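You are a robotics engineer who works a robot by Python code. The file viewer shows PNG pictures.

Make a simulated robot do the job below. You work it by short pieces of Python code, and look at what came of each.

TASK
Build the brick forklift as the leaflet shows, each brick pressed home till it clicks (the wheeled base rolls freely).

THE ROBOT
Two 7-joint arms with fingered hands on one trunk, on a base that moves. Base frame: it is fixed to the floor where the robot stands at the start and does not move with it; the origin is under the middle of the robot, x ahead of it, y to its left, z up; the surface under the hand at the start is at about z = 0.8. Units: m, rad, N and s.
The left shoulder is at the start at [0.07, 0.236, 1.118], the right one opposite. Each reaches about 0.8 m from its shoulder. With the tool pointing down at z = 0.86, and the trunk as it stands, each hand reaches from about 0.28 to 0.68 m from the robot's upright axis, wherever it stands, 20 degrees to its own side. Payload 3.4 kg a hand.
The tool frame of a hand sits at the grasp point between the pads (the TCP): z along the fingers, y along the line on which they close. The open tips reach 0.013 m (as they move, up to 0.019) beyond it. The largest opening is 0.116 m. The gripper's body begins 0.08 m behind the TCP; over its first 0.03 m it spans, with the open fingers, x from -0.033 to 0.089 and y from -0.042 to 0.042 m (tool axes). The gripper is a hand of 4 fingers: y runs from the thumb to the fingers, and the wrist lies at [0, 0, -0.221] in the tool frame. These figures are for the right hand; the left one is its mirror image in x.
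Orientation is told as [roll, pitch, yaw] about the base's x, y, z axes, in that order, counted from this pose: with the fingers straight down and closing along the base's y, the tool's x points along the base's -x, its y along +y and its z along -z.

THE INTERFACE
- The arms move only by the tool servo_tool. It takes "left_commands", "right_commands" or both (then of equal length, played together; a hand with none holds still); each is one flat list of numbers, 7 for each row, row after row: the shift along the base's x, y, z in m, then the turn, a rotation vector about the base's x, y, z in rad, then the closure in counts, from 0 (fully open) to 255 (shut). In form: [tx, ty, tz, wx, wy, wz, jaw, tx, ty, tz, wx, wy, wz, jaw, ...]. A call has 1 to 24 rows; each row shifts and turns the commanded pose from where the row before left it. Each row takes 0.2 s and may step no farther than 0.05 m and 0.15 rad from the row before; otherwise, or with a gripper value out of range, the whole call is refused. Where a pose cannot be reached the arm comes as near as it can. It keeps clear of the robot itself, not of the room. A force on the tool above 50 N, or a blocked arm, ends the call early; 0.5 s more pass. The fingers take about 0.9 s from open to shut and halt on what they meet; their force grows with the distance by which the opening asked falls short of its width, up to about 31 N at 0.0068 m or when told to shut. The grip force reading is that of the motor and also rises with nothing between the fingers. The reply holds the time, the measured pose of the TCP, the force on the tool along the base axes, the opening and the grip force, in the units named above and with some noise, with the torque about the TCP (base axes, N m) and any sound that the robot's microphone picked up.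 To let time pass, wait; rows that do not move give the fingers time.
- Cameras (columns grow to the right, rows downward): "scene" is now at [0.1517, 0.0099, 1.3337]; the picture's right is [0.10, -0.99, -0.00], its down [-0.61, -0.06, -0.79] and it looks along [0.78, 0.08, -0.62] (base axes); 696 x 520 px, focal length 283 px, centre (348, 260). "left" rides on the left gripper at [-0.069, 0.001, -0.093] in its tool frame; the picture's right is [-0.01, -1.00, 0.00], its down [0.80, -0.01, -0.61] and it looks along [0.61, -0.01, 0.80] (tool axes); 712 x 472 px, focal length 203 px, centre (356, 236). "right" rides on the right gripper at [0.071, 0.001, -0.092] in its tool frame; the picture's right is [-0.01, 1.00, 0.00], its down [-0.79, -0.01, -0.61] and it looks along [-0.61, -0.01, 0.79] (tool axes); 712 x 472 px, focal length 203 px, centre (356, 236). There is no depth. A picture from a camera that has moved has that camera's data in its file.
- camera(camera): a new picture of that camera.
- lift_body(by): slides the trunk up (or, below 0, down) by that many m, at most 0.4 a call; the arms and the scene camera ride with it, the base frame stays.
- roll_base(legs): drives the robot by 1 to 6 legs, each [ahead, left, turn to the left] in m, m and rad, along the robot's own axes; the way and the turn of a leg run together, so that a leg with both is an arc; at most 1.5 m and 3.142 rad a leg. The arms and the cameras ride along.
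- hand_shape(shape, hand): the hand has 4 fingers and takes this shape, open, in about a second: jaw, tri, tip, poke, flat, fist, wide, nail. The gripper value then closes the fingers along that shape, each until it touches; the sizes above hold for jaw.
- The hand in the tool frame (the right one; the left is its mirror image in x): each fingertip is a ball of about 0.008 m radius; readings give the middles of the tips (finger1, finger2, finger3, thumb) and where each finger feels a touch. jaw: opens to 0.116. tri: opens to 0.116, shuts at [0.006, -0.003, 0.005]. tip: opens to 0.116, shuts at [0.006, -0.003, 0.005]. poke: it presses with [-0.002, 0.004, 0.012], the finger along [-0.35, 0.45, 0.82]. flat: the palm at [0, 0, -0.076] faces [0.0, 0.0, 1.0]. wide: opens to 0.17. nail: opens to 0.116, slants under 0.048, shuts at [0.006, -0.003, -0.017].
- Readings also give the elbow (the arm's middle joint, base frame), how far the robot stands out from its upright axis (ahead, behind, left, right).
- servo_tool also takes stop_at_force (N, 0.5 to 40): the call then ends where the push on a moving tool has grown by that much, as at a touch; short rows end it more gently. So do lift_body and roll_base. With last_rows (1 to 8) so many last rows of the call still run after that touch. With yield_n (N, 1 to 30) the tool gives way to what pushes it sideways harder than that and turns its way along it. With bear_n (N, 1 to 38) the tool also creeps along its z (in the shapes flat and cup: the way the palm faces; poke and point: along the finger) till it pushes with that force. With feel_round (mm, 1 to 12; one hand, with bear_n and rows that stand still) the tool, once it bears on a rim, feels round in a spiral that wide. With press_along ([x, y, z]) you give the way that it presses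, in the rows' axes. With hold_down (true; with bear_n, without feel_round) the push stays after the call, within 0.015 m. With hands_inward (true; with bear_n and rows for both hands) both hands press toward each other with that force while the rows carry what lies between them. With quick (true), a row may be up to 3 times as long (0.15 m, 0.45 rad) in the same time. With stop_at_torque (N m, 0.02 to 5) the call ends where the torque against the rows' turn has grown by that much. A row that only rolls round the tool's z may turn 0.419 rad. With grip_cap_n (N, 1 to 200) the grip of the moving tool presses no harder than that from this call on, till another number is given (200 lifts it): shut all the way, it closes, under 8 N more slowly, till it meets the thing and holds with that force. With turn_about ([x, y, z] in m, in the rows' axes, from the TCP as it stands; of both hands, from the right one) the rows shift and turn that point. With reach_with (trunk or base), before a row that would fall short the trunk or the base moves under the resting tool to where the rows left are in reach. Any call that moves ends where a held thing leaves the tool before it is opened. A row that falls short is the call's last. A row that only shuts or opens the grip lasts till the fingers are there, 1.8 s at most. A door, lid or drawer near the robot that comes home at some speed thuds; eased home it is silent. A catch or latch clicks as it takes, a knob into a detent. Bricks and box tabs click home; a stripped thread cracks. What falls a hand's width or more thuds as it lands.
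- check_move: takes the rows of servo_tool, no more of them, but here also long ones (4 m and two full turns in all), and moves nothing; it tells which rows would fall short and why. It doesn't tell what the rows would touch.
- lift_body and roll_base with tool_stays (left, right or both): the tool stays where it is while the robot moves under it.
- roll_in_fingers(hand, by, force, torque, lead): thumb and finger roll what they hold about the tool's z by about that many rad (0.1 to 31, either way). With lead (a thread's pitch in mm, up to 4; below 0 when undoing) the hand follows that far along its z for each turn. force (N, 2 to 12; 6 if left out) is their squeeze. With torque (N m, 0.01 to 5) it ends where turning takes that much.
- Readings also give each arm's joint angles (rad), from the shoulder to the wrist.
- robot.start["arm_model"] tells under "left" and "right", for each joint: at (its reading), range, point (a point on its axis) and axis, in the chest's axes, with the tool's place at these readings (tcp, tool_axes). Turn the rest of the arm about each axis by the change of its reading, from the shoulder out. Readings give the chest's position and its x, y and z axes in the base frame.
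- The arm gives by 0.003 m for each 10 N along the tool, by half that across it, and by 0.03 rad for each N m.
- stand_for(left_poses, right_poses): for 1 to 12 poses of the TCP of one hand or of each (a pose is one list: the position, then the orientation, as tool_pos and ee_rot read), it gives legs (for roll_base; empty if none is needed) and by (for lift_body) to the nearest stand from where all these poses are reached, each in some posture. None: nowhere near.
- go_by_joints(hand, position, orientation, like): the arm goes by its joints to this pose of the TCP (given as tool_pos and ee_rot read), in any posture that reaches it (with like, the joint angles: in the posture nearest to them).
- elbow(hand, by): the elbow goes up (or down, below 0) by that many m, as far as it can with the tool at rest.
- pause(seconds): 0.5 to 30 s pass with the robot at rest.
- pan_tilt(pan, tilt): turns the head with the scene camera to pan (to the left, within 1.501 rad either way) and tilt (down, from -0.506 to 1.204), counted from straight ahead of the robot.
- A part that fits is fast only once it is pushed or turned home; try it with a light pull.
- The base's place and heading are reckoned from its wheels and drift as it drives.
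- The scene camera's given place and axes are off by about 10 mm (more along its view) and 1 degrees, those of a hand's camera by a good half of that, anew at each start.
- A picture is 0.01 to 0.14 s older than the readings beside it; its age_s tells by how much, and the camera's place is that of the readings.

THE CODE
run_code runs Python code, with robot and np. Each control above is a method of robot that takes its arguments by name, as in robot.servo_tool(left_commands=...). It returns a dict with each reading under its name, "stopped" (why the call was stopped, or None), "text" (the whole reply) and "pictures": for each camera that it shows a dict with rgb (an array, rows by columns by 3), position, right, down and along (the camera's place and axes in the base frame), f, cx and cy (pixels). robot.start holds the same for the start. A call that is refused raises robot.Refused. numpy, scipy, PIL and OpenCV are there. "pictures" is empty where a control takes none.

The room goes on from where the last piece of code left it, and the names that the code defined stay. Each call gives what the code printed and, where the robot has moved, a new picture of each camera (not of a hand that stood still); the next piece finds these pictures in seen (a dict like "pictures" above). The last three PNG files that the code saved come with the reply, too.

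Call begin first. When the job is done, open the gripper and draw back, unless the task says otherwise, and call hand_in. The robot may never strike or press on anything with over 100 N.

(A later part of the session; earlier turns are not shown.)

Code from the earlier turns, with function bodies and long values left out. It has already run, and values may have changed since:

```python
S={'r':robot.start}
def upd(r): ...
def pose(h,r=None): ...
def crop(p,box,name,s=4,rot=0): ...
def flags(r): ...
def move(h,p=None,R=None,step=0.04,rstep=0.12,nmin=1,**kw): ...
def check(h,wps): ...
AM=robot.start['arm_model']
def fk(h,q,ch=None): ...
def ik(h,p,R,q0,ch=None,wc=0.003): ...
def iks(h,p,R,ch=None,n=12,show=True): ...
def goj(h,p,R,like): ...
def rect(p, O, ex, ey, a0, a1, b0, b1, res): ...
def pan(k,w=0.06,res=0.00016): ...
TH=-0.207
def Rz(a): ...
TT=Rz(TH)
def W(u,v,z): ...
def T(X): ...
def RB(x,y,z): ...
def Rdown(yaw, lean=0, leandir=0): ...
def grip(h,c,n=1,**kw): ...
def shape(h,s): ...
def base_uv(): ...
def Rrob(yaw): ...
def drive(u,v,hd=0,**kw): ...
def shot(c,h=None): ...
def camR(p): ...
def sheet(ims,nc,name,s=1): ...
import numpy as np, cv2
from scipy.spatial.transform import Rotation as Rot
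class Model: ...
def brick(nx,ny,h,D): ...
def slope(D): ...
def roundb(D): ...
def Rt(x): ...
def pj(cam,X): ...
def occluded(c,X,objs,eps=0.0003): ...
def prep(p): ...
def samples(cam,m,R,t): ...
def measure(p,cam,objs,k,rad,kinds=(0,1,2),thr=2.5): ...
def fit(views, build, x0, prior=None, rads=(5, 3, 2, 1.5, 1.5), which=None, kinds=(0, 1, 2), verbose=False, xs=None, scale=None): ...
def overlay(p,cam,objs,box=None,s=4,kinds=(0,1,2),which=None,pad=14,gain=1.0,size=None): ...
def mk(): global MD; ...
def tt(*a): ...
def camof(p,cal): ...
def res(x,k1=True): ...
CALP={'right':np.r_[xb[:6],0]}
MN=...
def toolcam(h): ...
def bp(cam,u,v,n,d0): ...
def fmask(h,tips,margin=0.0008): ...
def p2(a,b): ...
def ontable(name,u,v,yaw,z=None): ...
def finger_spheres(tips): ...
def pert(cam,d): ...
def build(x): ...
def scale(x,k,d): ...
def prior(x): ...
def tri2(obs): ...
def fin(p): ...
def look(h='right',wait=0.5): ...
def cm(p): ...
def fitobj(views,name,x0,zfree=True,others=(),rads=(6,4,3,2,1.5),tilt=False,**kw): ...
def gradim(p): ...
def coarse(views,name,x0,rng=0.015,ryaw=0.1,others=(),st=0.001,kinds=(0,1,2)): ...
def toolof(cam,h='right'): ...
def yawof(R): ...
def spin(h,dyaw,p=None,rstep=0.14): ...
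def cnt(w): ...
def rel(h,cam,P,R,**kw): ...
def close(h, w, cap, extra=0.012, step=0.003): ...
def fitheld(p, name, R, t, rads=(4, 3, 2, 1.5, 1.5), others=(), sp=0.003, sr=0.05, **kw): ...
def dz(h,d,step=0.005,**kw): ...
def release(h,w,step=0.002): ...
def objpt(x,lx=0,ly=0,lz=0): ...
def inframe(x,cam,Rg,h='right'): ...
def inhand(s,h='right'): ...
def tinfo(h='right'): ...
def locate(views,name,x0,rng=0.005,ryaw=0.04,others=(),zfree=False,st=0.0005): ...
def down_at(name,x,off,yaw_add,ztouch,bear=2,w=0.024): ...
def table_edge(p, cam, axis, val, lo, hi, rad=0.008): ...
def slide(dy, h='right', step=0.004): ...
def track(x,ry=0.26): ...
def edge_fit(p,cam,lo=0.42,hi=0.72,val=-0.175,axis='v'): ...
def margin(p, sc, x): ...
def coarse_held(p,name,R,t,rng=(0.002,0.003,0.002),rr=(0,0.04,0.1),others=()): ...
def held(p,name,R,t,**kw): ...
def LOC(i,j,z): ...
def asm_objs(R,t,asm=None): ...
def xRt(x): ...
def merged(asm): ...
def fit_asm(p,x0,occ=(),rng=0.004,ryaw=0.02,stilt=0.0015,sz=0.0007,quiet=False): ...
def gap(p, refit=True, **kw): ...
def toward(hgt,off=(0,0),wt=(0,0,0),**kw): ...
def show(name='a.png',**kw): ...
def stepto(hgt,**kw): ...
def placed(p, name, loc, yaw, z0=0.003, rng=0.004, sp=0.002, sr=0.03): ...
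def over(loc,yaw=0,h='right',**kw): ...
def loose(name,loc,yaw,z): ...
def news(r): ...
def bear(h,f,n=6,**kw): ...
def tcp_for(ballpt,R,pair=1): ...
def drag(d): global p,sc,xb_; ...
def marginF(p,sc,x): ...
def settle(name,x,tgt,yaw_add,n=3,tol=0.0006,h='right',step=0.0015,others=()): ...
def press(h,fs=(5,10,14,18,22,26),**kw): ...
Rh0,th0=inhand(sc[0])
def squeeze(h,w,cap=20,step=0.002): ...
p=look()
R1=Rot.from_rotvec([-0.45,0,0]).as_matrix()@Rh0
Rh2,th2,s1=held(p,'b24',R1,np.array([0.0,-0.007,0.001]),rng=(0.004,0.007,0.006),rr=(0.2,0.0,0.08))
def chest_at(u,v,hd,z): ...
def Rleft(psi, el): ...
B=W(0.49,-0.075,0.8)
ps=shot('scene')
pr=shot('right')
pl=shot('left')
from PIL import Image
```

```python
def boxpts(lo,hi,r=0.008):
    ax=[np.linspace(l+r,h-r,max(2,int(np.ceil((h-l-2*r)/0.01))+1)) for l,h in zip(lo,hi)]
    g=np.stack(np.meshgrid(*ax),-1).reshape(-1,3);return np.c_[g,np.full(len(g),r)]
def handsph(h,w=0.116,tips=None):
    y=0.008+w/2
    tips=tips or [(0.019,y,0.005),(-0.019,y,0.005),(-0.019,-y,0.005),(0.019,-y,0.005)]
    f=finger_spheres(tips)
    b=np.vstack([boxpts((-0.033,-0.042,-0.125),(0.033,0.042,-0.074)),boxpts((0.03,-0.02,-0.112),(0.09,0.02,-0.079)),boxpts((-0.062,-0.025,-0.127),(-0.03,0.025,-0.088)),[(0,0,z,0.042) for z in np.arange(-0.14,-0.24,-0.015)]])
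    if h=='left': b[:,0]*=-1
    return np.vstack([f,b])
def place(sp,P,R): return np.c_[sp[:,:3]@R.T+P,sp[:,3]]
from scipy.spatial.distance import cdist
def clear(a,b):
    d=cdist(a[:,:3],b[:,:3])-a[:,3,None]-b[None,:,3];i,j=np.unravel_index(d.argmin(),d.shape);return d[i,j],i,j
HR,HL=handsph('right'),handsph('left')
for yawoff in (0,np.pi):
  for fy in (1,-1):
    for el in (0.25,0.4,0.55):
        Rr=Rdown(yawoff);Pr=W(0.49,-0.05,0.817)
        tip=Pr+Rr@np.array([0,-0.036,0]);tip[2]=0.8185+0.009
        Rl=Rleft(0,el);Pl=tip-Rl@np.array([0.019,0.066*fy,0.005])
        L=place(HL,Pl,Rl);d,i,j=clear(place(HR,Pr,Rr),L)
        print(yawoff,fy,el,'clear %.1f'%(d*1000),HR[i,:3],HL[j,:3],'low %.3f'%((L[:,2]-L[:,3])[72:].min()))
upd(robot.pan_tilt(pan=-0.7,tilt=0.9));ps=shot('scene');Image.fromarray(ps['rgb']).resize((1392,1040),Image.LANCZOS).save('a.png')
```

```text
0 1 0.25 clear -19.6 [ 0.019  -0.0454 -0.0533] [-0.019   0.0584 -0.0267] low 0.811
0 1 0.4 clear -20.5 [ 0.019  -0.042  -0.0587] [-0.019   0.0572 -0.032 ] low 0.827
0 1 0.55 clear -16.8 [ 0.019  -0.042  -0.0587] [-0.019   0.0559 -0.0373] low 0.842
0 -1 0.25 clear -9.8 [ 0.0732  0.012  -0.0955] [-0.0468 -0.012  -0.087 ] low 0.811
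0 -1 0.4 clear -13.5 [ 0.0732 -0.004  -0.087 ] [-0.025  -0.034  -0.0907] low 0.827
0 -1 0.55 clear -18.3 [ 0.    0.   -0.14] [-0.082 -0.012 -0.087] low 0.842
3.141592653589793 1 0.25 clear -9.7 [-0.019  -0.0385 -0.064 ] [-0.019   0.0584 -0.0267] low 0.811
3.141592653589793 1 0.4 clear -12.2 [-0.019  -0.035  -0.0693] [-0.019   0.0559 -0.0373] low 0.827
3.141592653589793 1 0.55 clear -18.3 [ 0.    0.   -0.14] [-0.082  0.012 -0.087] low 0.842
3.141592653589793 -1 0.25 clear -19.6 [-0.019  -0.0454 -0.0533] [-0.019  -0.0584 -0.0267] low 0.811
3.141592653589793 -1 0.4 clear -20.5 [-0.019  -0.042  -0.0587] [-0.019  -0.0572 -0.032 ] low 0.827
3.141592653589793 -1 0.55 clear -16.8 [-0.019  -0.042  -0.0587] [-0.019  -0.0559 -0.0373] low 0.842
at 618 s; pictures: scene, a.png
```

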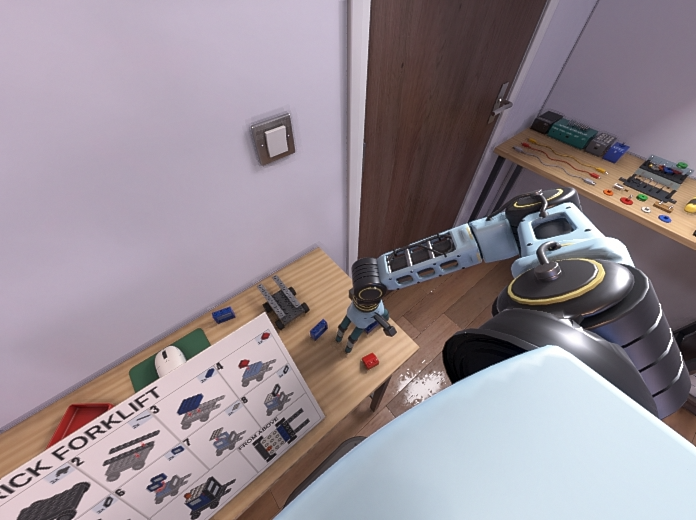

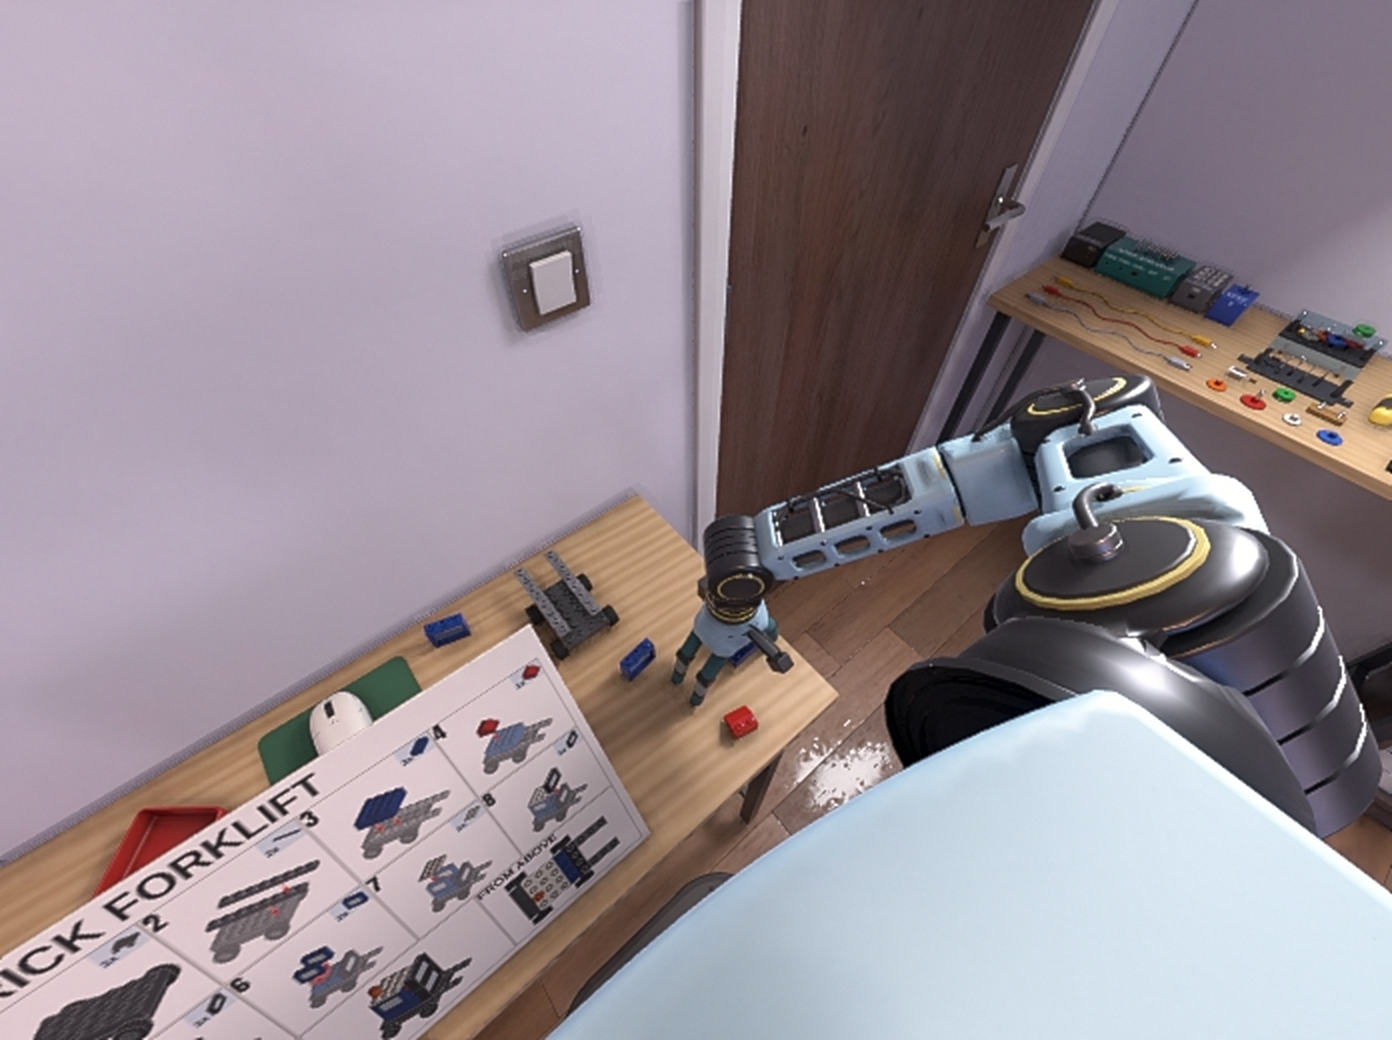

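```python
from scipy.spatial import cKDTree
from scipy.interpolate import RegularGridInterpolator as RGI
# distance field of the right hand in its own tool frame
gx=np.arange(-0.2,0.2,0.004);gz=np.arange(-0.3,0.04,0.004)
GG=np.stack(np.meshgrid(gx,gx,gz,indexing='ij'),-1).reshape(-1,3).astype(np.float32)
D=np.full(len(GG),1.0,np.float32)
for s in HR.astype(np.float32): D=np.minimum(D,np.linalg.norm(GG-s[:3],axis=1)-s[3])
DF=RGI((gx,gx,gz),D.reshape(len(gx),len(gx),len(gz)),bounds_error=False,fill_value=0.1)
Rr=Rdown(0);Pr=W(0.49,-0.05,0.817);out=[]
for by in (-0.04,-0.032,-0.024):
  tip=Pr+Rr@np.array([0,by,0]);tip[2]=0.8185+0.009
  for fy in (1,-1):
    for psi in np.arange(-np.pi,np.pi,np.pi/12):
      for el in (0.1,0.25,0.4,0.55,0.7):
        for roll in np.arange(0,1.2,0.2):
          Rl=Rleft(psi,el)@Rz(roll*fy);Pl=tip-Rl@np.array([0.019,0.066*fy,0.005]);L=place(HL,Pl,Rl)
          low=(L[:,2]-L[:,3]).min()-0.8
          if low<0.006: continue
          d=(DF((L[:,:3]-Pr)@Rr)-L[:,3]).min();out.append((d,by,fy,psi,el,roll,low))
out.sort(reverse=True)
for by in (-0.04,-0.032,-0.024):
    for o in [o for o in out if o[1]==by][:10]: print(np.round(o,3))
```

```text
[-0.005 -0.04  -1.     1.833  0.25   0.     0.011]
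[-0.005 -0.04   1.     1.309  0.25   0.     0.011]
[-0.005 -0.04  -1.    -1.833  0.25   0.     0.011]
[-0.007 -0.04  -1.     1.833  0.4    0.     0.019]
[-0.007 -0.04   1.     1.309  0.4    0.     0.019]
[-0.007 -0.04   1.     1.047  0.4    0.     0.019]
[-0.007 -0.04  -1.     2.094  0.4    0.     0.019]
[-0.007 -0.04  -1.     1.571  0.25   0.     0.011]
[-0.007 -0.04   1.     1.571  0.25   0.     0.011]
[-0.007 -0.04   1.     1.047  0.25   0.     0.011]
[-0.003 -0.032 -1.    -1.833  0.25   0.     0.011]
[-0.004 -0.032 -1.    -2.094  0.25   0.     0.011]
[-0.005 -0.032  1.    -2.88   0.25   0.     0.011]
[-0.005 -0.032 -1.    -0.262  0.25   0.     0.011]
[-0.005 -0.032 -1.     1.833  0.25   0.     0.011]
[-0.005 -0.032  1.     1.309  0.25   0.     0.011]
[-0.005 -0.032 -1.    -1.833  0.4    0.     0.019]
[-0.005 -0.032  1.    -2.618  0.25   0.     0.011]
[-0.005 -0.032 -1.    -0.524  0.25   0.     0.011]
[-0.006 -0.032 -1.    -2.356  0.25   0.     0.011]
[ 0.001 -0.024  1.    -2.88   0.25   0.     0.011]
[ 0.001 -0.024 -1.    -0.262  0.25   0.     0.011]
[ 0.    -0.024  1.    -3.142  0.25   0.     0.011]
[-0.    -0.024 -1.    -2.094  0.25   0.     0.011]
[-0.001 -0.024 -1.    -2.356  0.25   0.     0.011]
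[-0.001 -0.024 -1.    -1.833  0.25   0.     0.011]
[-0.001 -0.024  1.    -1.309  0.25   0.     0.011]
[-0.003 -0.024  1.    -3.142  0.4    0.     0.019]
[-0.003 -0.024 -1.    -2.618  0.25   0.     0.011]
[-0.004 -0.024 -1.    -2.094  0.4    0.     0.019]
at 618 s; pictures: none, as the robot has not moved
```

```python
r=shape('left','poke');print(r['text']);pl=shot('left');Image.fromarray(pl['rgb']).save('c.png')
upd(robot.pan_tilt(pan=1.2,tilt=0.9));ps=shot('scene');Image.fromarray(ps['rgb']).resize((1392,1040),Image.LANCZOS).save('a.png')
```

```text
t: 619.2
left_tool_pos: [0.3576, 0.6511, 0.8737]
left_ee_rot: [0.003, 0.0, -2.152]
left_wrist_force: [-0.1, 0.9, -0.2]
left_moment: [0.0, 0.0, 0.0]
left_gripper_width: 0.0
left_finger_force: 0.2
left_shape: poke
left_fingertips: [[-0.0185, 0.0113, -0.0175], [0.019, 0.012, -0.0171], [0.0188, -0.0113, -0.0171], [-0.0027, 0.0045, 0.0055]]
left_joint angles: [0.501, 2.094, -1.993, 2.035, 1.529, -0.126, -0.536]
left_elbow: [0.3173, 0.6228, 1.3956]
right_tool_pos: [0.4757, -0.1975, 0.8169]
right_ee_rot: [-0.001, 0.0, -0.206]
right_wrist_force: [0.0, 0.5, 0.7]
right_moment: [-0.01, 0.02, 0.0]
right_gripper_width: 0.1155
right_finger_force: 0.0
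right_shape: jaw
right_fingertips: [[0.0186, 0.0671, 0.0035], [-0.0189, 0.066, 0.0045], [-0.019, -0.0659, 0.0056], [0.0188, -0.0658, 0.005]]
right_touch: [-, -, [-0.0155, -0.0634, -0.0014], [0.0158, -0.064, -0.0022]]
right_joint angles: [0.686, 1.166, -1.463, 1.946, 0.939, -1.068, -0.649]
right_elbow: [0.2662, -0.3497, 1.2]
trunk travel left (down, up): [-0.808, 0.132]
robot x, y, heading: [0.2119, 0.1484, -0.206]
stands out: [0.381, 0.263, 0.571, 0.542]
chest position: [0.2118, 0.1502, 1.3016]
chest axes: [[0.978, -0.2087, -0.0007], [0.2087, 0.978, -0.0005], [0.0008, 0.0003, 1.0]]
head pan, tilt: [-0.698, 0.901]
at 622 s; pictures: scene, left, c.png, a.png
```

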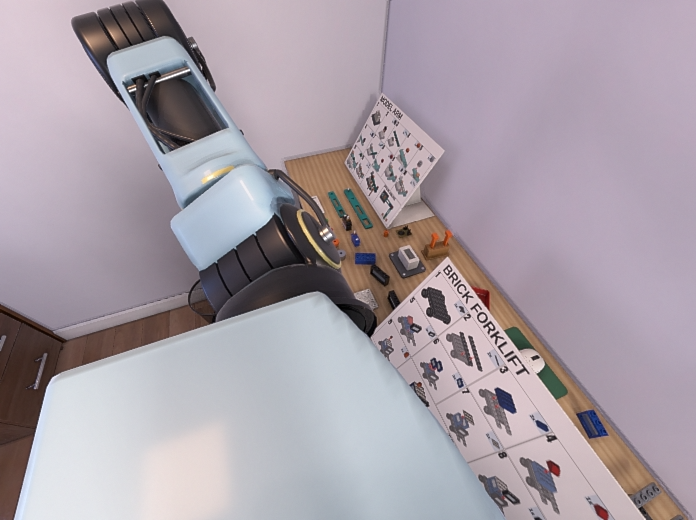

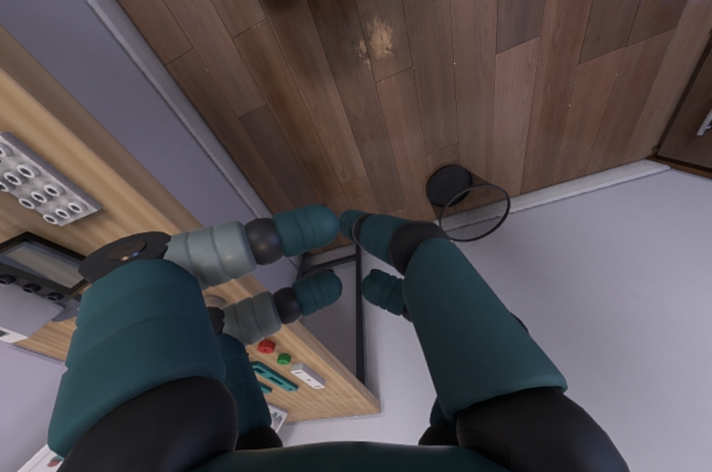

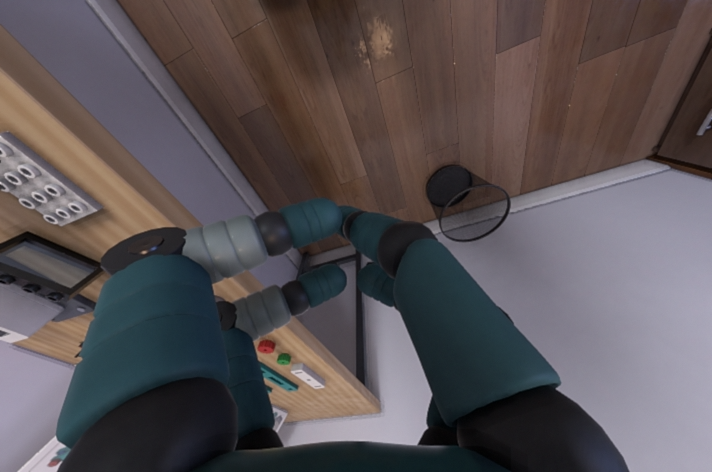

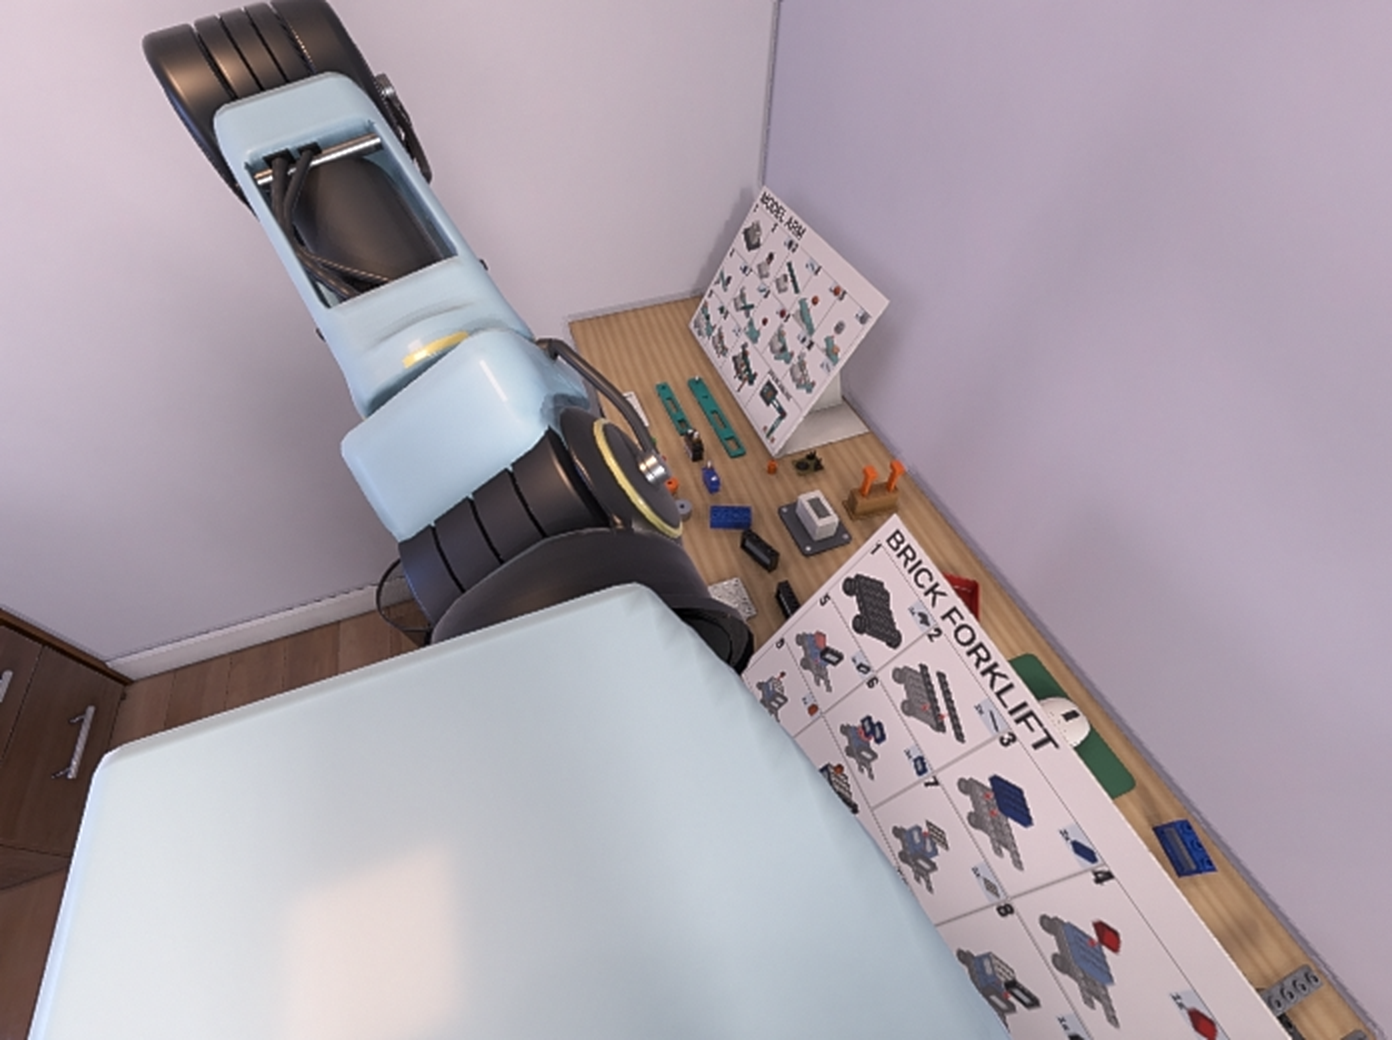

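```python
def pokesph(h):
    f=finger_spheres([(0.0185,0.0113,-0.0175),(-0.019,0.012,-0.0171),(-0.0188,-0.0113,-0.0171)])
    b,k,t=np.array([0.019,-0.028,-0.08]),np.array([0.018,-0.015,-0.030]),np.array([0.0027,0.0045,0.0055])
    th=[list(b+(k-b)*s)+[0.0128] for s in np.linspace(0,1,9)]+[list(k+(t-k)*s)+[0.0115-0.0033*s] for s in np.linspace(0,1,9)]
    a=np.vstack([f,th,HR[72:]])
    if h=='left':a[:,0]*=-1
    return a
PL=pokesph('left');TIPL=np.array([-0.0027,0.0045,0.0055])
Rr=Rdown(-np.pi/2+np.pi);Pr=W(0.49,-0.05,0.817)
print('right y axis',T(Rdown(-np.pi/2)[:,1]))
Rr=Rdown(-np.pi/2);out=[]
tip=Pr+Rr@np.array([0,-0.070,0]);tip[2]=0.811
for psi in np.arange(-1.0,1.01,0.2):
  for el in (0.3,0.4,0.5,0.6,0.7,0.8):
    for roll in np.arange(-1.6,1.61,0.4):
      Rl=Rleft(psi,el)@Rz(roll);Pl=tip-Rl@TIPL;L=place(PL,Pl,Rl)
      low=(L[:,2]-L[:,3])[np.r_[0:68,72:len(L)]].min()-0.8
      if low<0.004: continue
      dd=(DF((L[:,:3]-Pr)@Rr)-L[:,3]);out.append((dd[54:72].min(),dd[np.r_[0:54,72:len(L)]].min(),psi,el,roll,low))
out.sort(key=lambda o:-min(o[0],o[1]/3))
for o in out[:25]: print(np.round(o,4))
```

```text
right y axis [1. 0. 0.]
at 622 s; pictures: none, as the robot has not moved
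```

```python
print(len(finger_spheres([(0.0185,0.0113,-0.0175)])),len(HR),len(PL))
out=[]
for psi in np.arange(-1.0,1.01,0.2):
  for el in (0.3,0.4,0.5,0.6,0.7,0.8):
    for roll in np.arange(-1.6,1.61,0.4):
      Rl=Rleft(psi,el)@Rz(roll);Pl=tip-Rl@TIPL;L=place(PL,Pl,Rl)
      lw=L[:,2]-L[:,3]-0.8;low=lw[np.r_[0:54,72:len(L)]].min()
      if low<0.006 or lw.min()<0.002: continue
      dd=(DF((L[:,:3]-Pr)@Rr)-L[:,3]);out.append((dd[54:72].min(),dd[np.r_[0:54,72:len(L)]].min(),psi,el,roll,low,lw.min()))
out.sort(key=lambda o:-min(o[0],o[1]/3))
print(len(out),tip,T(tip))
for o in out[:25]: print(np.round(o,4))
```

```text
18 451 451
0 [ 0.4008 -0.1353  0.811 ] [ 0.42  -0.05   0.811]
at 622 s; pictures: none, as the robot has not moved
```

```python
for el in (0.4,0.6,0.8,1.0):
  for roll in (-1.2,0,1.2):
    Rl=Rleft(0,el)@Rz(roll);Pl=tip-Rl@TIPL;L=place(PL,Pl,Rl);lw=L[:,2]-L[:,3]-0.8;dd=(DF((L[:,:3]-Pr)@Rr)-L[:,3])
    print(el,roll,'low',lw.min().round(4),PL[lw.argmin()],'clear',dd[54:72].min().round(4),dd[np.r_[0:54,72:len(L)]].min().round(4))
```

```text
0.4 -1.2 low -0.0334 [ 0.019   0.0517 -0.0348  0.0123] clear 0.0027 0.0087
0.4 0 low -0.0097 [ 0.054 -0.017 -0.096  0.008] clear 0.001 0.0086
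0.4 1.2 low -0.0406 [ 0.0188 -0.0511 -0.0346  0.0123] clear 0.0019 0.0078
0.6 -1.2 low -0.0213 [ 0.019   0.0517 -0.0348  0.0123] clear 0.0022 0.006
0.6 0 low -0.0023 [ 0.019   0.012  -0.0171  0.0082] clear 0.0001 0.0042
0.6 1.2 low -0.0279 [ 0.0188 -0.0511 -0.0346  0.0123] clear 0.0018 0.0042
0.8 -1.2 low -0.0085 [ 0.019   0.0517 -0.0348  0.0123] clear -0.0002 -0.0
0.8 0 low 0.0028 [-0.0027  0.0045  0.0055  0.0082] clear -0.0018 -0.0008
0.8 1.2 low -0.0141 [ 0.0188 -0.0511 -0.0346  0.0123] clear 0.0016 -0.0021
1.0 -1.2 low 0.0028 [-0.0027  0.0045  0.0055  0.0082] clear -0.0072 -0.0051
1.0 0 low 0.0028 [-0.0027  0.0045  0.0055  0.0082] clear -0.0052 -0.0067
1.0 1.2 low 0.0002 [ 0.0188 -0.0511 -0.0346  0.0123] clear 0.0011 -0.0072
at 622 s; pictures: none, as the robot has not moved
```

```python
Pr=W(0.456,-0.115,0.8165);Rr=Rdown(-np.pi/2);tip=Pr+Rr@np.array([0,-0.070,0]);tip[2]=0.811
def tabclear(L):
    X=T(L[:,:3]);d=np.stack([np.maximum(0.378-X[:,0],0),np.maximum(-0.175-X[:,1],0),np.maximum(X[:,2]-0.8,0)],1);return np.linalg.norm(d,axis=1)-L[:,3]
for psi in (-0.8,-0.5,-0.2):
  for el in (0,0.2,0.4):
    Rl=Rleft(psi,el);Pl=tip-Rl@TIPL;L=place(PL,Pl,Rl);lw=tabclear(L);dd=(DF((L[:,:3]-Pr)@Rr)-L[:,3])
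    print(psi,el,'table',lw[54:72].min().round(4),lw[np.r_[0:54,72:len(L)]].min().round(4),'clear',dd[54:72].min().round(4),dd[np.r_[0:54,72:len(L)]].min().round(4))
Rl=Rleft(-0.5,0.25);Pl=tip-Rl@TIPL
import time;t0=time.time()
for (u,v,hd,z) in [(-0.1,-0.1,0,1.2),(-0.1,-0.2,0,1.2),(-0.05,-0.3,0.3,1.2),(-0.05,-0.2,0.1,1.25),(0.0,-0.4,0.5,1.2),(-0.1,-0.1,0,1.1)]:
    ch=chest_at(u,v,hd,z);q,e,m=ik('right',Pr,Rr,np.array([0.7,0.6,-1.4,1.5,0.9,-1.1,1.0]),ch);print((u,v,hd,z),'R',np.round(q,2),'%.4f %.2f'%(e,m))
    iks('left',Pl,Rl,ch,n=6)
print(time.time()-t0, AM['left']['range'])
```

```text
-0.8 0 table 0.0028 -0.0124 clear 0.0029 0.0002
-0.8 0.2 table 0.0028 -0.0124 clear 0.0031 -0.0024
-0.8 0.4 table 0.0028 -0.007 clear 0.0032 -0.0062
-0.5 0 table 0.0028 -0.0075 clear 0.0032 0.0062
-0.5 0.2 table 0.0028 -0.0044 clear 0.0032 0.0035
-0.5 0.4 table 0.0028 -0.0007 clear 0.0032 -0.0002
-0.2 0 table 0.0028 0.0045 clear 0.0029 0.0118
-0.2 0.2 table 0.0028 0.0082 clear 0.0027 0.009
-0.2 0.4 table 0.0028 0.011 clear 0.0023 0.0055
(-0.1, -0.1, 0, 1.2) R [ 1.21 -0.02 -1.49  0.74  1.26 -1.37  0.77] 0.0000 0.38
[-0.23  0.04 -0.5   1.68 -0.15 -0.14  1.65] margin 0.45 elbow [-0.04   0.146  0.928]
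[ 0.89  0.48 -1.95  1.68 -0.81 -0.99 -2.68] margin 0.32 elbow [0.207 0.201 1.033]
[-0.29 -0.09 -0.39  1.68 -2.54  0.17 -2.38] margin 0.31 elbow [-0.061  0.116  0.933]
(-0.1, -0.2, 0, 1.2) R [ 1.24 -0.4  -1.55  0.29  1.34 -1.28  0.72] 0.0217 0.00
[-0.27  0.34 -0.42  1.8   0.51 -0.1   1.24] margin 0.72 elbow [-0.05   0.128  0.941]
[-0.3   0.28 -0.37  1.8  -2.3   0.13 -2.29] margin 0.57 elbow [-0.059  0.117  0.938]
[ 0.62  0.83 -1.62  1.8  -1.1  -0.72 -2.64] margin 0.36 elbow [0.131 0.197 1.033]
(-0.05, -0.3, 0.3, 1.2) R [ 1.21 -0.12 -1.5   0.7   1.25 -1.37  1.14] 0.0001 0.28
[ 0.18  0.75 -1.    1.74 -1.95 -0.12 -2.17] margin 0.78 elbow [-0.025  0.131  0.99 ]
[ 0.14  0.73 -0.94  1.74  1.03  0.09  1.11] margin 0.78 elbow [-0.032  0.127  0.985]
[-0.16  0.44 -0.49  1.74 -1.54  0.28 -2.93] margin 0.08 elbow [-0.087  0.061  0.946]
(-0.05, -0.2, 0.1, 1.25) R [ 1.08 -0.13 -1.48  0.71  1.14 -1.31  0.98] 0.0001 0.27
[-0.16  0.47 -0.74  1.64  1.15  0.17  0.7 ] margin 0.87 elbow [-0.003  0.149  0.997]
[-0.18  0.44 -0.7   1.64 -2.09 -0.15 -2.36] margin 0.64 elbow [-0.009  0.145  0.996]
[ 0.32  0.69 -1.39  1.64 -1.42 -0.58 -2.59] margin 0.42 elbow [0.096 0.185 1.035]
(0.0, -0.4, 0.5, 1.2) R [ 1.2  -0.14 -1.5   0.68  1.24 -1.37  1.34] 0.0001 0.26
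[ 0.63  0.89 -1.49  1.62  0.64  0.33  1.77] margin 0.89 elbow [-0.027  0.074  1.045]
[ 0.88  0.87 -1.8   1.62 -2.12 -0.44 -1.62] margin 0.74 elbow [0.001 0.081 1.069]
(-0.1, -0.1, 0, 1.1) R [ 1.45  0.08 -1.6   0.96  1.5  -1.48  0.88] 0.0000 0.48
[-0.17  0.17 -0.61  2.02 -0.25 -0.49  1.88] margin 0.49 elbow [-0.017  0.175  0.828]
[ 1.31  0.51 -2.14  2.02 -0.5  -1.15 -2.71] margin 0.29 elbow [0.254 0.2   1.021]
[-0.39 -0.25 -0.36  2.02 -2.86  0.49 -2.22] margin 0.00 elbow [-0.091  0.08   0.847]
3.2389652729034424 [[-1.15192, 2.96706], [-0.40143, 2.56563], [-2.56563, 2.56563], [0.03491, 2.51327], [-2.86234, 2.86234], [-2.00713, 2.00713], [-3.00197, 3.00197]]
at 622 s; pictures: none, as the robot has not moved
```

```python
upd(robot.pan_tilt(pan=-0.3,tilt=0.9))
P0=T(pose('right')[0]);print(P0)
move('right',W(0.52,-0.095,0.822),step=0.005,stop_at_force=4)
spin('right',-np.pi/2,p=W(0.51,-0.115,0.822),rstep=0.07)
tinfo();print(T(pose('right')[0]),yawof(pose('right')[1]) if 'yawof' in globals() else '')
p=look('right');Image.fromarray(p['rgb']).resize((1424,944),Image.LANCZOS).save('b.png')
```

```text
[ 0.5061 -0.0954  0.8169]
w 0.1153 gf 0.1 F [0.0, 0.0, -0.2] M [0.03, 0.0, -0.02] z 0.8222
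  tips [[0.0186, 0.0671, 0.0035], [-0.0189, 0.066, 0.0045], [-0.0187, -0.0663, 0.0051], [0.0191, -0.0665, 0.0038]]
  touch [None, None, [-0.0161, -0.0653, -0.0016], [0.0166, -0.0636, -0.0015]]
[ 0.5098 -0.1153  0.8222] -1.564
at 630 s; pictures: scene, right, b.png
```

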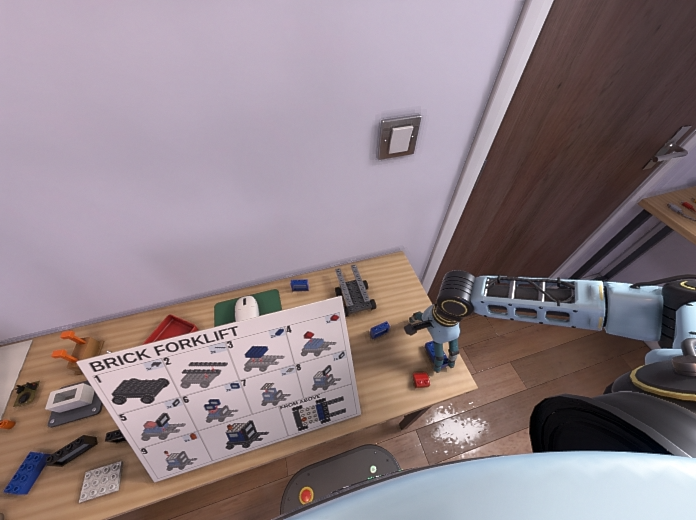

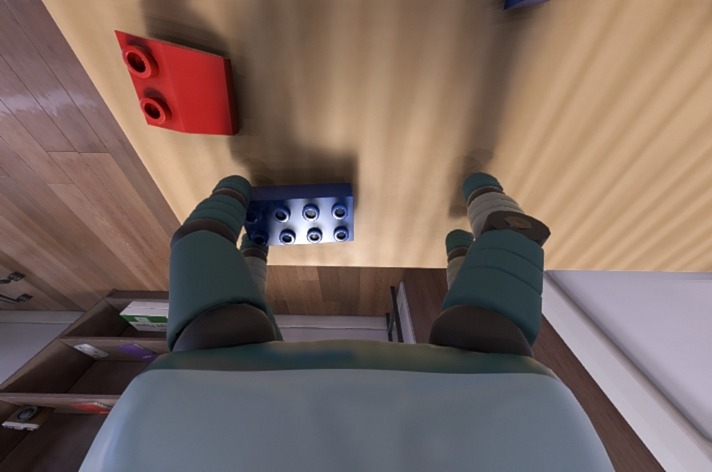

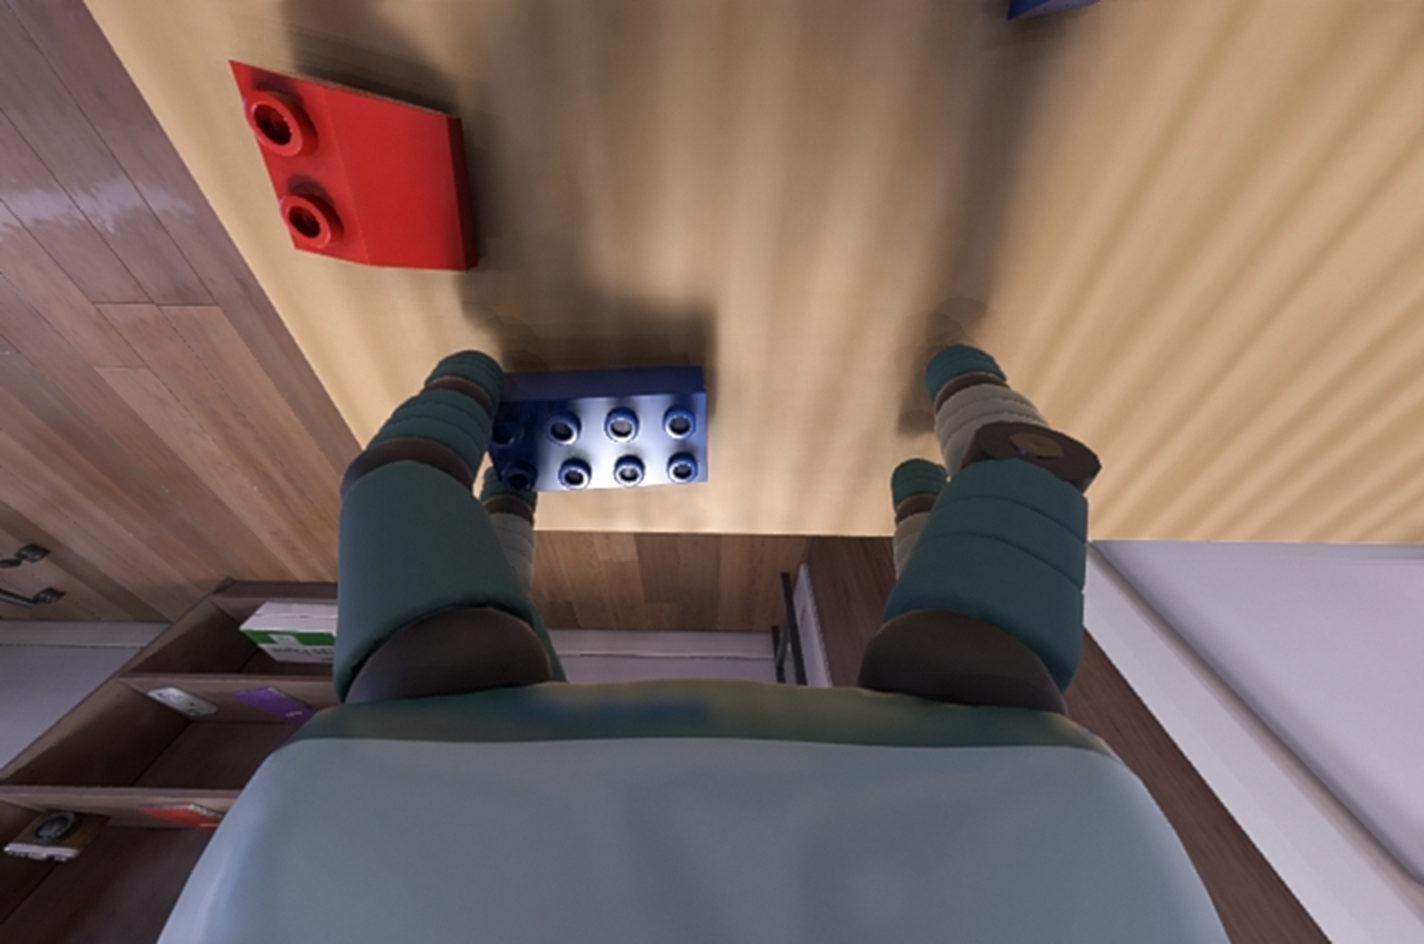

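```python
move('right',W(0.46,-0.118,0.822),step=0.008,stop_at_force=4)
drive(0.06,-0.1,0,tool_stays='right');print(T(pose('right')[0]),S['r']['right_joint angles'])
r=upd(robot.lift_body(by=-0.10,tool_stays='right'));print(r['stopped'],flags(r),T(pose('right')[0]),r['chest position'])
drive(-0.07,-0.1,0,tool_stays='right');print(T(pose('right')[0]),S['r']['right_joint angles'],S['r']['chest position']);tinfo()
print(T(pose('left')[0]))
```

```text
drive [ 0.0513 -0.1018 -0.005 ] None []
[ 0.4551 -0.1211  0.8215] [0.721, 0.257, -1.325, 1.433, 0.763, -1.452, 1.121]
None [] [ 0.4549 -0.1213  0.8216] [0.034, -0.1092, 1.2001]
drive [-0.0686 -0.099  -0.011 ] None []
[ 0.4537 -0.1226  0.8212] [1.0, 0.091, -1.162, 1.073, 0.913, -1.573, 0.859] [-0.0871, -0.0824, 1.201]
w 0.1157 gf 0.1 F [0.6, 0.4, 0.7] M [-0.03, 0.03, 0.03] z 0.8212
  tips [[0.0186, 0.0671, 0.0035], [-0.0189, 0.066, 0.0045], [-0.0187, -0.0651, 0.0055], [0.0194, -0.0671, 0.0041]]
  touch [None, None, [-0.0166, -0.0641, -0.0023], [0.0159, -0.0646, -0.001]]
[-0.0267  0.4208  0.7724]
at 646 s; pictures: scene, right, left
```

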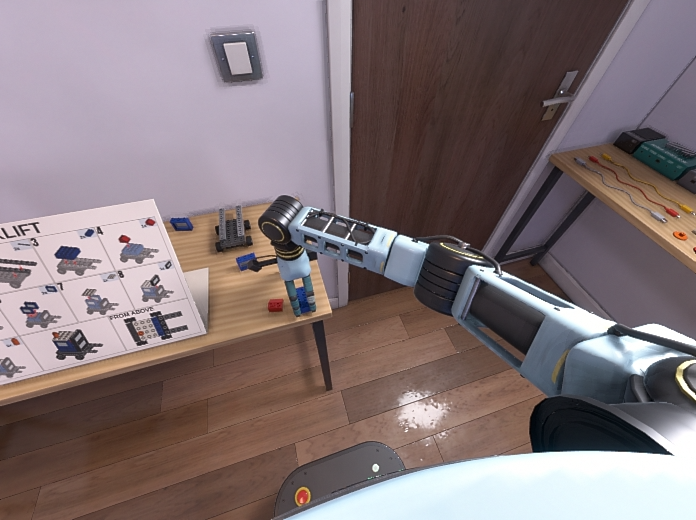

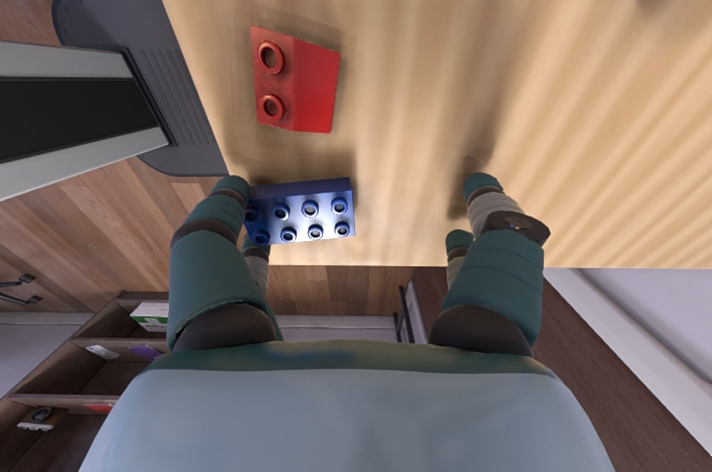

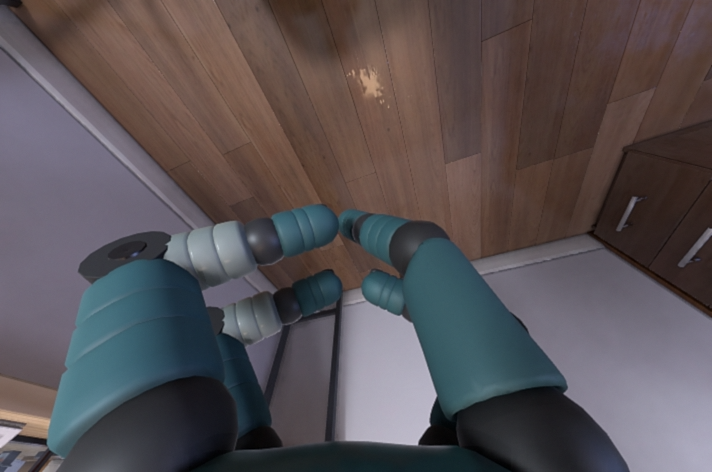

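```python
move('right',W(0.458,-0.118,0.817),Rdown(-np.pi/2),step=0.002,stop_at_force=3);tinfo()
Pr,Rr=pose('right');tip=Pr+Rr@np.array([0,-0.070,0]);tip[2]=0.811
Rl=Rleft(-0.2,0.2);Pl=tip-Rl@TIPL;print(T(Pl))
print('final');o=iks('left',Pl,Rl,n=10)
print('pre');iks('left',Pl+W(-0.06,0.05,0.0),Rl,n=8)
print('mid');iks('left',W(0.15,0.42,0.85),Rleft(0.5,0.4),n=8)
print('mid2');iks('left',W(0.28,0.15,0.83),Rleft(0.1,0.3),n=8)
```

```text
w 0.1157 gf 0.1 F [0.4, 0.8, -0.2] M [0.0, -0.02, -0.02] z 0.8165
  tips [[0.0186, 0.0671, 0.0035], [-0.0189, 0.066, 0.0045], [-0.019, -0.0656, 0.0044], [0.0192, -0.0669, 0.0049]]
  touch [None, None, [-0.0163, -0.064, -0.0017], [0.0155, -0.0646, -0.0026]]
[ 0.3811 -0.121   0.8094]
final
[ 0.7   0.32 -1.86  1.61 -0.8  -1.37 -2.78] margin 0.22 elbow [0.204 0.156 0.991]
[-0.42 -0.23 -0.47  1.61 -2.08 -0.26 -2.97] margin 0.03 elbow [-0.07   0.078  0.95 ]
pre
[-0.63 -0.05 -0.48  1.82 -2.18 -0.28 -2.8 ] margin 0.20 elbow [-0.113  0.137  0.965]
[ 0.45  0.54 -1.73  1.82 -1.05 -1.35 -2.86] margin 0.15 elbow [0.155 0.225 0.974]
mid
[ 2.49  1.34  2.04  2.16 -0.95 -1.56 -1.8 ] margin 0.36 elbow [0.118 0.393 1.221]
[-0.13  1.77 -1.56  2.16 -1.01 -1.47 -1.86] margin 0.36 elbow [0.09  0.401 1.226]
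[ 0.66 -0.29  2.25  2.16  0.81 -1.71 -0.11] margin 0.12 elbow [0.164 0.047 0.978]
mid2
[-0.78  0.76 -0.44  2.2   1.8   0.84  0.25] margin 0.31 elbow [-0.056  0.337  1.035]
[ 0.03  1.16 -1.37  2.2  -1.1  -1.34 -2.68] margin 0.31 elbow [0.09  0.365 1.065]
[-0.97 -0.08  0.01  2.2  -2.25 -0.06 -2.49] margin 0.19 elbow [-0.179  0.156  1.022]
at 647 s; pictures: scene, right
```

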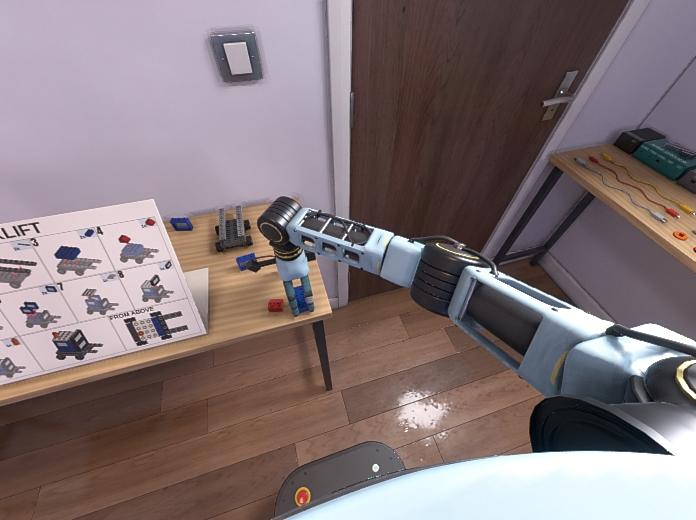

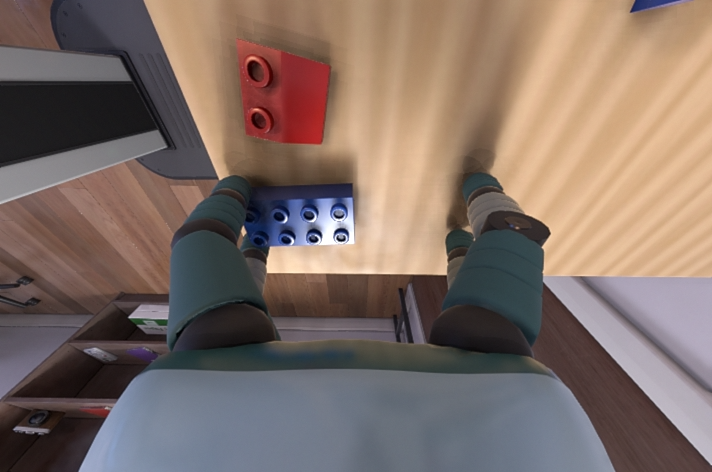

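```python
def jpath(h,q1,sp=None):
    q0=np.array(S['r'][h+'_joint angles']);sp=handsph(h) if sp is None else sp;mx=-9;lo=9
    for s in np.linspace(0,1,30):
        p,R,pts=fk(h,q0+(q1-q0)*s);X=T(place(sp,p,R)[:,:3]);mx=max(mx,X[:,0].max(),T(pts)[:,0].max()+0.05);lo=min(lo,X[:,2].min())
    print('joint path: max u %.3f, lowest z %.3f'%(mx,lo));return mx
Pm,Rm_=W(0.14,0.44,0.85),Rleft(0.55,0.45)
q,e,m=ik('left',Pm,Rm_,np.array([-0.13,1.77,-1.56,2.16,-1.01,-1.47,-1.86]));print(q,e,m)
if jpath('left',q,PL)<0.33 and e<1e-3:
    goj('left',Pm,Rm_,q)
    check('left',[(W(0.28,0.15,0.84),Rleft(0.1,0.3)),(Pl+W(-0.06,0.03,0.0),Rl),(Pl+W(-0.03,0,0.0),Rl),(Pl,Rl)])
```

```text
[-0.132   1.8209 -1.5648  2.1578 -0.9653 -1.4114 -1.7952] 2.527061683214833e-05 0.3555057205388428
joint path: max u 0.143, lowest z 0.766
goj None [] [-0.11, 1.817, -1.59, 2.152, -0.97, -1.41, -1.794]
every row is in reach
left fingertips at the last pose, as now bent (base frame): [[0.337, -0.179, 0.833], [0.33, -0.176, 0.796], [0.32, -0.199, 0.796], [0.353, -0.2, 0.81]]
at 650 s; pictures: scene, left
```

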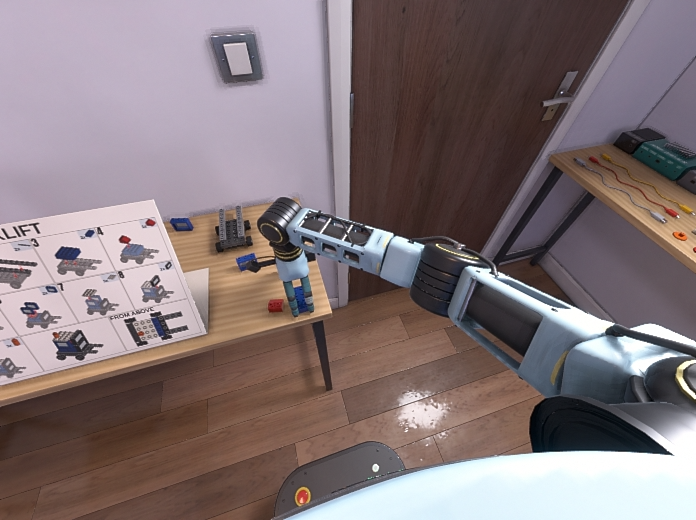

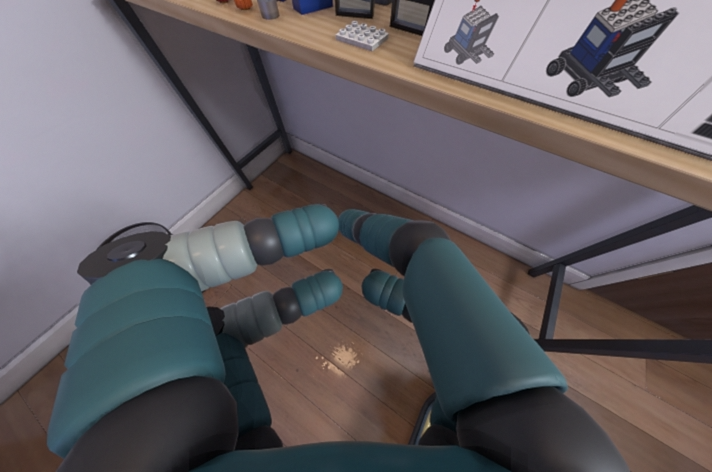

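```python
move('left',W(0.28,0.15,0.84),Rleft(0.1,0.3),step=0.03)
move('left',Pl+W(-0.06,0.03,0.003),Rl,step=0.03)
move('left',Pl+W(-0.03,0,0.002),Rl,step=0.01,stop_at_force=3)
r=upd(robot.pause(seconds=0.6));print(r['left_joint angles'],r['left_fingertips'],r['left_elbow'])
def tipw(h,k): P,R=pose(h);return P+R@np.array(S['r'][h+'_fingertips'][k])
print(T(tipw('left',3)),T(tipw('right',2)),T(tipw('right',3)))
p=look('right');pl=shot('left');im=p['rgb'].copy();c=cm(p);uv=pj(c,tipw('left',3));print(uv)
im=cv2.resize(im[130:330,100:400],None,fx=4,fy=4,interpolation=cv2.INTER_CUBIC);rr=0.0082*c[2]/((tipw('left',3)-c[1])@c[0])[2]
cv2.circle(im,(int((uv[0]-100+.5)*4),int((uv[1]-130+.5)*4)),int(rr*4),(255,255,0),1);Image.fromarray(im).save('b.png');crop(pl,(200,100,520,330),'c.png',4)
```

```text
[0.243, 0.365, -1.424, 1.691, -1.143, -1.147, -3.016] [[-0.0185, 0.0129, -0.0208], [0.0194, 0.0129, -0.0217], [0.0192, -0.0119, -0.0206], [-0.001, 0.0004, 0.0058]] [0.1121, 0.1878, 0.9433]
[ 0.3576 -0.1227  0.8145] [ 0.3917 -0.1374  0.8124] [ 0.3931 -0.0991  0.8128]
[190.9702 225.7353]
at 659 s; pictures: scene, left, b.png, c.png
```

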